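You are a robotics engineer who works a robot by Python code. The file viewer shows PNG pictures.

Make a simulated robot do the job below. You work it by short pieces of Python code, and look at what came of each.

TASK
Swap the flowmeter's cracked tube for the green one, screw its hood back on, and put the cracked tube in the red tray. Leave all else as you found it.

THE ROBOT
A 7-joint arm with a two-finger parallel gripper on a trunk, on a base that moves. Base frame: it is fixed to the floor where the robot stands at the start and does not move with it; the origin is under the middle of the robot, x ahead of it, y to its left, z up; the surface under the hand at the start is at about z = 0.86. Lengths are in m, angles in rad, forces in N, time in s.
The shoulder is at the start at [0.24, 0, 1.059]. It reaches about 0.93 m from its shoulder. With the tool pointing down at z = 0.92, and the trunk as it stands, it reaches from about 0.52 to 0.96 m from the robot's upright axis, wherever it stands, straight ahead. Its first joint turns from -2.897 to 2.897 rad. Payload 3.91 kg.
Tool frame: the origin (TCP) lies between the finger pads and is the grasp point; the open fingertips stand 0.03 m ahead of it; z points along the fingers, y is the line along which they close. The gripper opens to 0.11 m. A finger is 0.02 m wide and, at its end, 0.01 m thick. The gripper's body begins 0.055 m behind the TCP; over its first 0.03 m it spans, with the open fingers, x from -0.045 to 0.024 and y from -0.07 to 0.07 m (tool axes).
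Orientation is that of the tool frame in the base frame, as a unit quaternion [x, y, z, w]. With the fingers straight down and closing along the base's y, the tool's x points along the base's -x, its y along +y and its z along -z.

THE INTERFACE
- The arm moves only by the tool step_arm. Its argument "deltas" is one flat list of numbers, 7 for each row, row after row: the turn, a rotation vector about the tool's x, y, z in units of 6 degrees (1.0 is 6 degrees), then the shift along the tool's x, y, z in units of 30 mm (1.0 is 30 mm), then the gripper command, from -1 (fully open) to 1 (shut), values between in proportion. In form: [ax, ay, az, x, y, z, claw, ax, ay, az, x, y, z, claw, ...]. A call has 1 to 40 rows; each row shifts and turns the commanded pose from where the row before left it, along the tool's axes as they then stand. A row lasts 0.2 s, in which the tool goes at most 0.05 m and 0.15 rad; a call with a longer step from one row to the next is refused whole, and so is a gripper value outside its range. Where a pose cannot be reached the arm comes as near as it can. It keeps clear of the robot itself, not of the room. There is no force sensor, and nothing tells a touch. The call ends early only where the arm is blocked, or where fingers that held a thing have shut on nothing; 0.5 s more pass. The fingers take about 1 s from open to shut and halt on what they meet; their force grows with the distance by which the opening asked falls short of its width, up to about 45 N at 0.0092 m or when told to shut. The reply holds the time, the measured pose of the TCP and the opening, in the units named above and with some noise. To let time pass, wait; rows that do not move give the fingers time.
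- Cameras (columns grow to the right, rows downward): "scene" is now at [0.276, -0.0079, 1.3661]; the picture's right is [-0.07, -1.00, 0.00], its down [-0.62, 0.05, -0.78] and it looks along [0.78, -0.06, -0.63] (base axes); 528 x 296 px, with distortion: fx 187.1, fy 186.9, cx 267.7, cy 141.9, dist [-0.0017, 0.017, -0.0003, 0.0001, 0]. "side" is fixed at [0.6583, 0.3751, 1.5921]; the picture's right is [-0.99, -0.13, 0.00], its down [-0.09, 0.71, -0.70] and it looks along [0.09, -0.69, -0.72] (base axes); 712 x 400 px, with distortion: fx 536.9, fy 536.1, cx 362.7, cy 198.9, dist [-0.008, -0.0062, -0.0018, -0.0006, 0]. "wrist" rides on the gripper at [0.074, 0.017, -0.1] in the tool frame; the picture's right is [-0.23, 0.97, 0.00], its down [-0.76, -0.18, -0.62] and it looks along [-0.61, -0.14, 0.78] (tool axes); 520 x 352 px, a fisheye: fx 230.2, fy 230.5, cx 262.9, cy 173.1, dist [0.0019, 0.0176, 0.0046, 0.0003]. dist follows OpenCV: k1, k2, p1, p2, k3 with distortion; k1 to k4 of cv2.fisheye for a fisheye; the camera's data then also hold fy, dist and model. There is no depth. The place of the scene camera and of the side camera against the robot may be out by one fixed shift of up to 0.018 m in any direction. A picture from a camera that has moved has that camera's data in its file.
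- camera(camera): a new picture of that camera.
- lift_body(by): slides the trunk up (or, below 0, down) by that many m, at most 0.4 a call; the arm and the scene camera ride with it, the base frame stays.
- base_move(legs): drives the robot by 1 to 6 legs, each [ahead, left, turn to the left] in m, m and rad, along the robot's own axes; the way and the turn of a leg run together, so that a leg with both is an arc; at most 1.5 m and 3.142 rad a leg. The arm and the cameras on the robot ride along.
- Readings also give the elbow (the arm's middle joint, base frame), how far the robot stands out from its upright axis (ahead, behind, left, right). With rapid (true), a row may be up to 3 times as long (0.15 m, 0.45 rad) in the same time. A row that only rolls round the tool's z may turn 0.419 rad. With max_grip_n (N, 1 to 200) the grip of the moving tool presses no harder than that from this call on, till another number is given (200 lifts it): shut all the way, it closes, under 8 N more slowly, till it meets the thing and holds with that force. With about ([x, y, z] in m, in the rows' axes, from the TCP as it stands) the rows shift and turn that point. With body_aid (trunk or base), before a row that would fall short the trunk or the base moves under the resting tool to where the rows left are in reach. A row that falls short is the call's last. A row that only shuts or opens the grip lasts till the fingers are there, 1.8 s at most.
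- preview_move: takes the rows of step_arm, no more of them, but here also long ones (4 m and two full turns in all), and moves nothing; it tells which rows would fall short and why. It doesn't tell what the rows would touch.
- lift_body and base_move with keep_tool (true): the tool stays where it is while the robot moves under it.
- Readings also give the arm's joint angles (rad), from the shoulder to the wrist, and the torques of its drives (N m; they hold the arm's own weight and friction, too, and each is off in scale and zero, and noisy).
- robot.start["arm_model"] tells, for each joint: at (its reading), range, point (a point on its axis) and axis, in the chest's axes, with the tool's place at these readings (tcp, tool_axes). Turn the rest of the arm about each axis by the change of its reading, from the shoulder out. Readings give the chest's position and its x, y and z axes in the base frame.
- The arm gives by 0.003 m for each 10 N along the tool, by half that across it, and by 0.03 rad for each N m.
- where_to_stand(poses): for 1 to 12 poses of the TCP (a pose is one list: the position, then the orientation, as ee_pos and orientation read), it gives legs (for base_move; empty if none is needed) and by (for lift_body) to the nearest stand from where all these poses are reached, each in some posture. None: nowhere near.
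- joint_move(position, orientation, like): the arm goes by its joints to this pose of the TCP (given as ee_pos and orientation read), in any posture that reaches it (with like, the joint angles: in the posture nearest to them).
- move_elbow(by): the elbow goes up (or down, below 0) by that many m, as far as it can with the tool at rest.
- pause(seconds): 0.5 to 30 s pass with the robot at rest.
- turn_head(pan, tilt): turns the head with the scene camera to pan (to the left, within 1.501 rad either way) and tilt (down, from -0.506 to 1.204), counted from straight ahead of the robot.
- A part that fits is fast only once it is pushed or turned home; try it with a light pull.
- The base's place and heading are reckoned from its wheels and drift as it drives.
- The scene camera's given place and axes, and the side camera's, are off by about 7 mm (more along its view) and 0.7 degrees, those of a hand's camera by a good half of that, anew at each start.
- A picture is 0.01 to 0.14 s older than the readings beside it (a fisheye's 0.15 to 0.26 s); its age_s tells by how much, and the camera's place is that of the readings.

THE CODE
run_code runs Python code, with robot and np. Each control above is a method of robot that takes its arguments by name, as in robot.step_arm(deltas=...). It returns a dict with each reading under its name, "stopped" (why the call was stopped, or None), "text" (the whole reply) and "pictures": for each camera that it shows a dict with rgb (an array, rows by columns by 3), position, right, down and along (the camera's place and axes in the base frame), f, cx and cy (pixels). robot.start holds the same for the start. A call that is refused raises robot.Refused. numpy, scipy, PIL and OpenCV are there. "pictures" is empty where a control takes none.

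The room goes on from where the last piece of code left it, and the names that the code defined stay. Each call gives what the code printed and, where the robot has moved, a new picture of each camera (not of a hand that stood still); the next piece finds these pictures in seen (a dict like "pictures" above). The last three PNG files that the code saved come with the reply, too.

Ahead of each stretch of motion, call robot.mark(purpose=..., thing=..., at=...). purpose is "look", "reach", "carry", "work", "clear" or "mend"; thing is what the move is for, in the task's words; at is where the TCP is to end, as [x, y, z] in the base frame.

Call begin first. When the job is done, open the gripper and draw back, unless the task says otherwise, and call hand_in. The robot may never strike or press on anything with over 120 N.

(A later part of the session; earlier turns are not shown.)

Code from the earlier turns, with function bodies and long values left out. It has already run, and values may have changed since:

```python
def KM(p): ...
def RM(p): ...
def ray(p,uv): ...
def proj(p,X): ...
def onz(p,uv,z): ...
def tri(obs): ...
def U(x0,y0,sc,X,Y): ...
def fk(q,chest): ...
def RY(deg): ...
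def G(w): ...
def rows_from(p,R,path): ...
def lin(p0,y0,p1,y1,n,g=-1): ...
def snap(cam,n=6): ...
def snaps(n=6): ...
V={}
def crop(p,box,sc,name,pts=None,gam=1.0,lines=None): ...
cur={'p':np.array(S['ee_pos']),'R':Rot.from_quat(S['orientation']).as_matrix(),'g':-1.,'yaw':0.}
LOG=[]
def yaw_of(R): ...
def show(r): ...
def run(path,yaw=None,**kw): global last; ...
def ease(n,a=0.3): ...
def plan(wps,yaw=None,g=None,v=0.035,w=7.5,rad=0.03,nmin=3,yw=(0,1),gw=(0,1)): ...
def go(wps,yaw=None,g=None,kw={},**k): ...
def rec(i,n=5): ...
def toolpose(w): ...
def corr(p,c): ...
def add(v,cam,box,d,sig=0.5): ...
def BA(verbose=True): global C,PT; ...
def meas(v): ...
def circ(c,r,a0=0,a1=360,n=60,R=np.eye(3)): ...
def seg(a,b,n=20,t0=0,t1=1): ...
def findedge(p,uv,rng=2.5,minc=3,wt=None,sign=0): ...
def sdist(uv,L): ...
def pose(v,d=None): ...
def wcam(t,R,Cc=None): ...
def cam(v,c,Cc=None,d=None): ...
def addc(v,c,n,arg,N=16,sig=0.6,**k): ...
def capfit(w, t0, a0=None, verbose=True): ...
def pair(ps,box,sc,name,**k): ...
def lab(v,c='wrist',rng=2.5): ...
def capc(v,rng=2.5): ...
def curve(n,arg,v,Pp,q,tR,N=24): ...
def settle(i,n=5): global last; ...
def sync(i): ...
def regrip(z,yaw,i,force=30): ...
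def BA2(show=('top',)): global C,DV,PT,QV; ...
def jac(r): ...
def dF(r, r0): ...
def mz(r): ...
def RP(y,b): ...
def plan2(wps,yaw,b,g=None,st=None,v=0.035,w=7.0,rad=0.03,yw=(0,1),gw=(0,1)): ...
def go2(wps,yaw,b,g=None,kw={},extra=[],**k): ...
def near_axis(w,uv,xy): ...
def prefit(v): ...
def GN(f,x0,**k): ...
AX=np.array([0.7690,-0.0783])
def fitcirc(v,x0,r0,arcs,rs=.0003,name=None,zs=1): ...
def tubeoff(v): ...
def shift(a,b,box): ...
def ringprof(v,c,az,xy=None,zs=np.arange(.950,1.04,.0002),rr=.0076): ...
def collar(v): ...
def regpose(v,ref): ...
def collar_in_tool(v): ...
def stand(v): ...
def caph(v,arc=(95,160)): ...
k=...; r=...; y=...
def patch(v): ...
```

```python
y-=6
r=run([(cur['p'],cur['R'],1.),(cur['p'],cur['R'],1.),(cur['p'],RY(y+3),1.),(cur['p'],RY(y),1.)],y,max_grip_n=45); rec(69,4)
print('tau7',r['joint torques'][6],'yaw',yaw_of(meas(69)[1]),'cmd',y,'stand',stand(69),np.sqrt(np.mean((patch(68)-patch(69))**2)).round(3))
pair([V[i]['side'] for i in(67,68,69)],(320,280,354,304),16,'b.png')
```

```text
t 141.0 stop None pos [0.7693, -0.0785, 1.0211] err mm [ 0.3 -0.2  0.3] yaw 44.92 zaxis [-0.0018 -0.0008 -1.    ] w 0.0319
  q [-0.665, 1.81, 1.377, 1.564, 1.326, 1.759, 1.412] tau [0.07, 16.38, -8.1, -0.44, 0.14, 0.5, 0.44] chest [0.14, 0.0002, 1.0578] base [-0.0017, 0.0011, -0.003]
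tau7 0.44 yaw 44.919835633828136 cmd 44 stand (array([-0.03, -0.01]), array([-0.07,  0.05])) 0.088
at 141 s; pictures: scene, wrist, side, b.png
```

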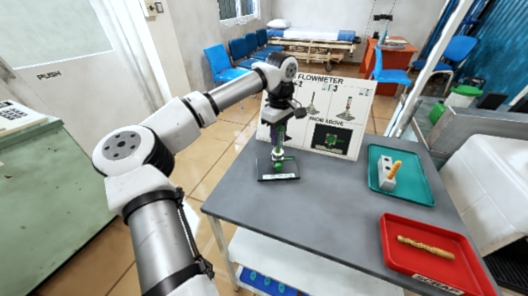

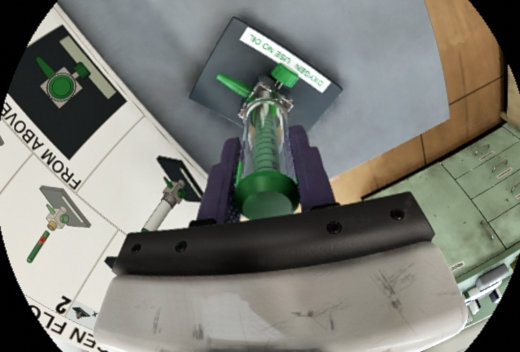

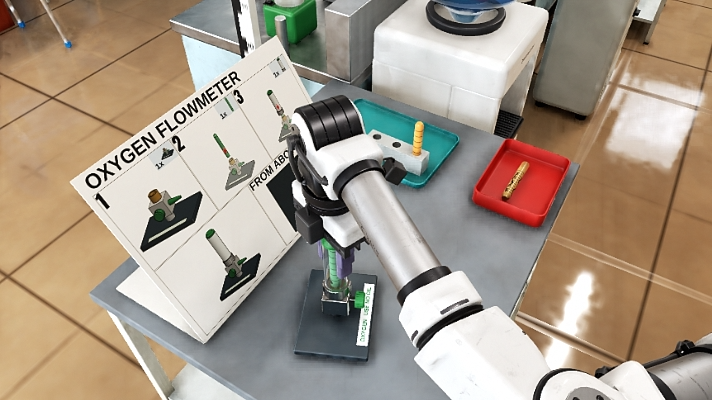

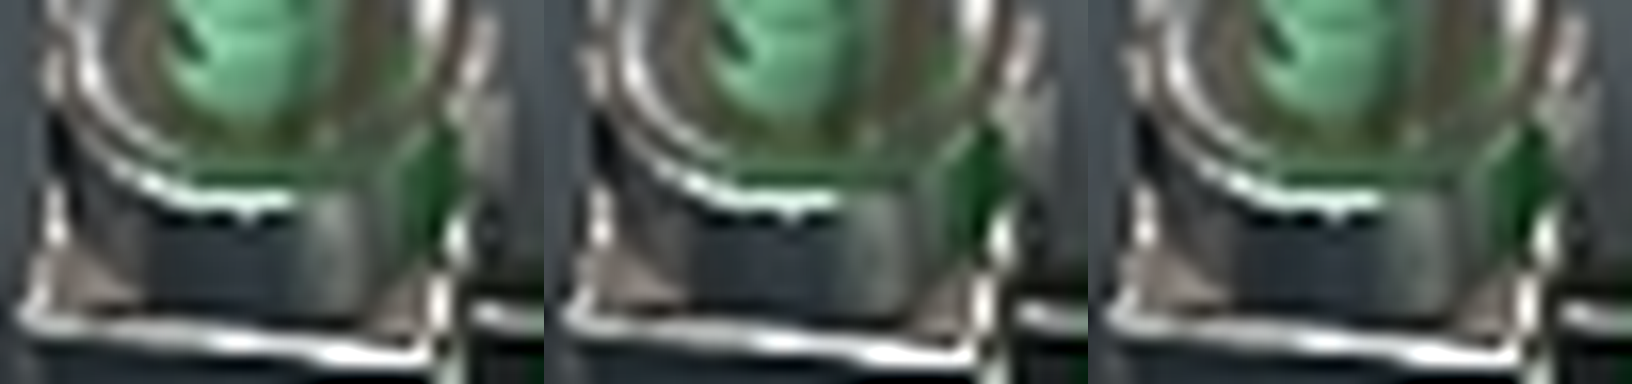

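```python
pe=[0.65,-0.11,1.15]
robot.mark(purpose='clear',thing="flowmeter's hood",at=pe)
r=run([(cur['p'],cur['R'],G(0.06))])
r=go2([[*AX,1.135],pe],y,0,-1.,rad=.035,gw=(0,.5))
rec(70,8)
print('cap shift px',shift(V[0]['side'],V[70]['side'],(318,226,350,254)),'stand',stand(70),'knob',shift(V[0]['side'],V[70]['side'],(353,288,368,311)),'sign',shift(V[0]['side'],V[70]['side'],(130,180,260,300)))
print('scene: rack',shift(V[0]['scene'],V[70]['scene'],(372,178,400,196)),'red tray',shift(V[0]['scene'],V[70]['scene'],(375,205,395,265)))
pair([V[0]['side'],V[70]['side']],(285,215,390,370),7,'a.png')
pair([V[0]['scene'],V[70]['scene']],(355,130,505,296),5,'b.png')
```

```text
t 141.7 stop None pos [0.7693, -0.0783, 1.0211] err mm [0.3 0.  0.3] yaw 43.94 zaxis [-0.0019 -0.0007 -1.    ] w 0.0599
  q [-0.665, 1.808, 1.375, 1.564, 1.328, 1.761, 1.429] tau [0.64, 16.25, -7.96, -0.77, 0.06, 0.11, -0.1] chest [0.1399, 0.0003, 1.0579] base [-0.0017, 0.0011, -0.003]
t 143.9 stop None pos [0.6497, -0.1095, 1.1514] err mm [-0.3  0.5  1.4] yaw 43.90 zaxis [ 0.0015 -0.0037 -1.    ] w 0.1095
  q [-0.737, 1.998, 1.115, 1.744, 1.042, 1.895, 1.176] tau [0.27, 13.64, -6.87, -2.36, 0.09, 0.01, -0.17] chest [0.1399, 0.0003, 1.0579] base [-0.0017, 0.0011, -0.003]
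cap shift px [-0.05 -0.37] stand (array([-0.03,  0.01]), array([0.3 , 0.16])) knob [-0.05 -0.01] sign [ 0. -0.]
scene: rack [ 0.16 -0.08] red tray [-0.25  2.78]
at 144 s; pictures: scene, wrist, side, a.png, b.png
```

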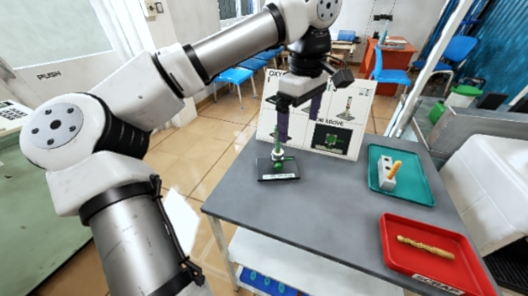

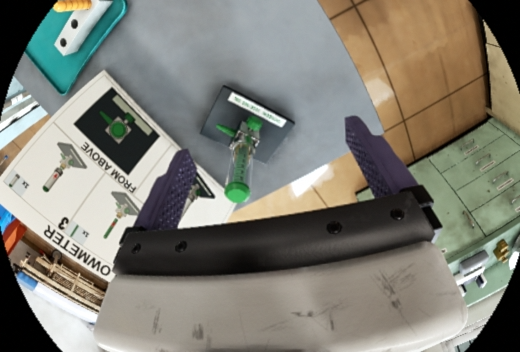

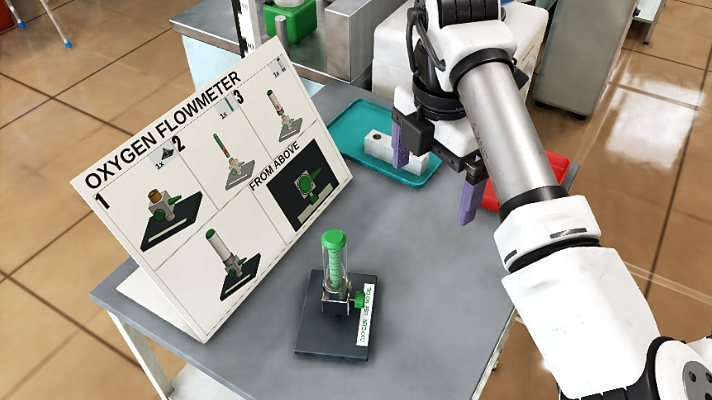

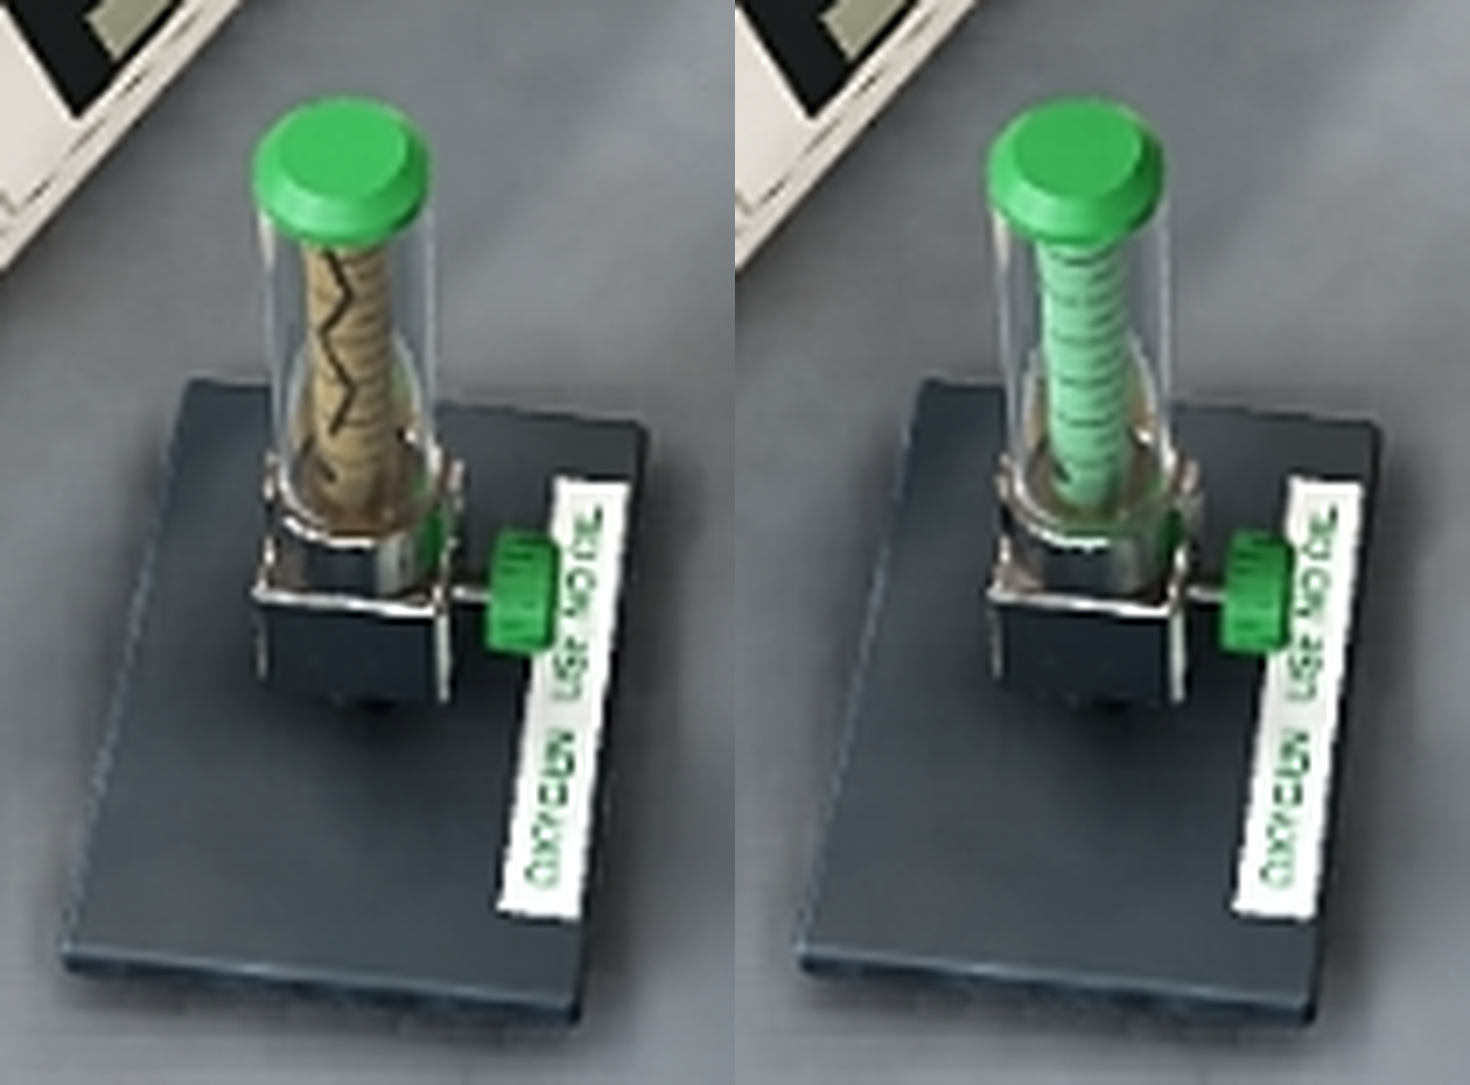

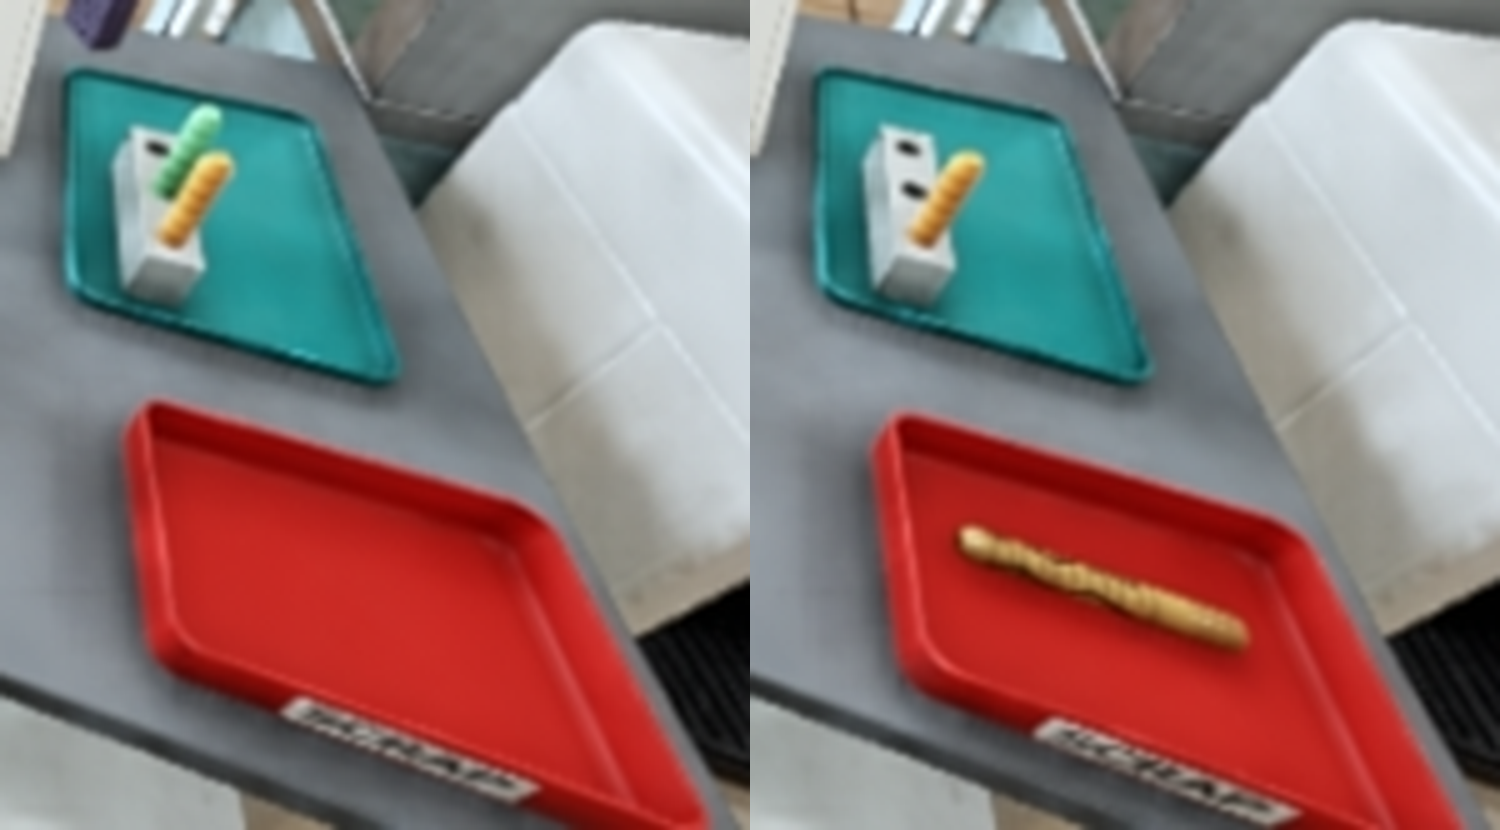

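```python
def gch(p):
    a=np.asarray(p['rgb'],float); return {'rgb':np.repeat((a[...,1]-a[...,0])[...,None],3,2)}
print('cap top px (0.5 px per mm)',shift(gch(V[0]['side']),gch(V[70]['side']),(318,225,350,246)),shift(V[0]['side'],V[70]['side'],(318,225,350,245)))
n=cam(0,'scene'); print('red tray moved',onz(n,[385.5,212.8],.891)-onz(n,[385.7,210],.891))
```

```text
cap top px (0.5 px per mm) [-0.33  0.04] [-0.16 -0.09]
red tray moved [-0.0083  0.0053  0.    ]
at 144 s; pictures: none, as the robot has not moved
```

Request:
hand_in()

```text
Handed in.
```

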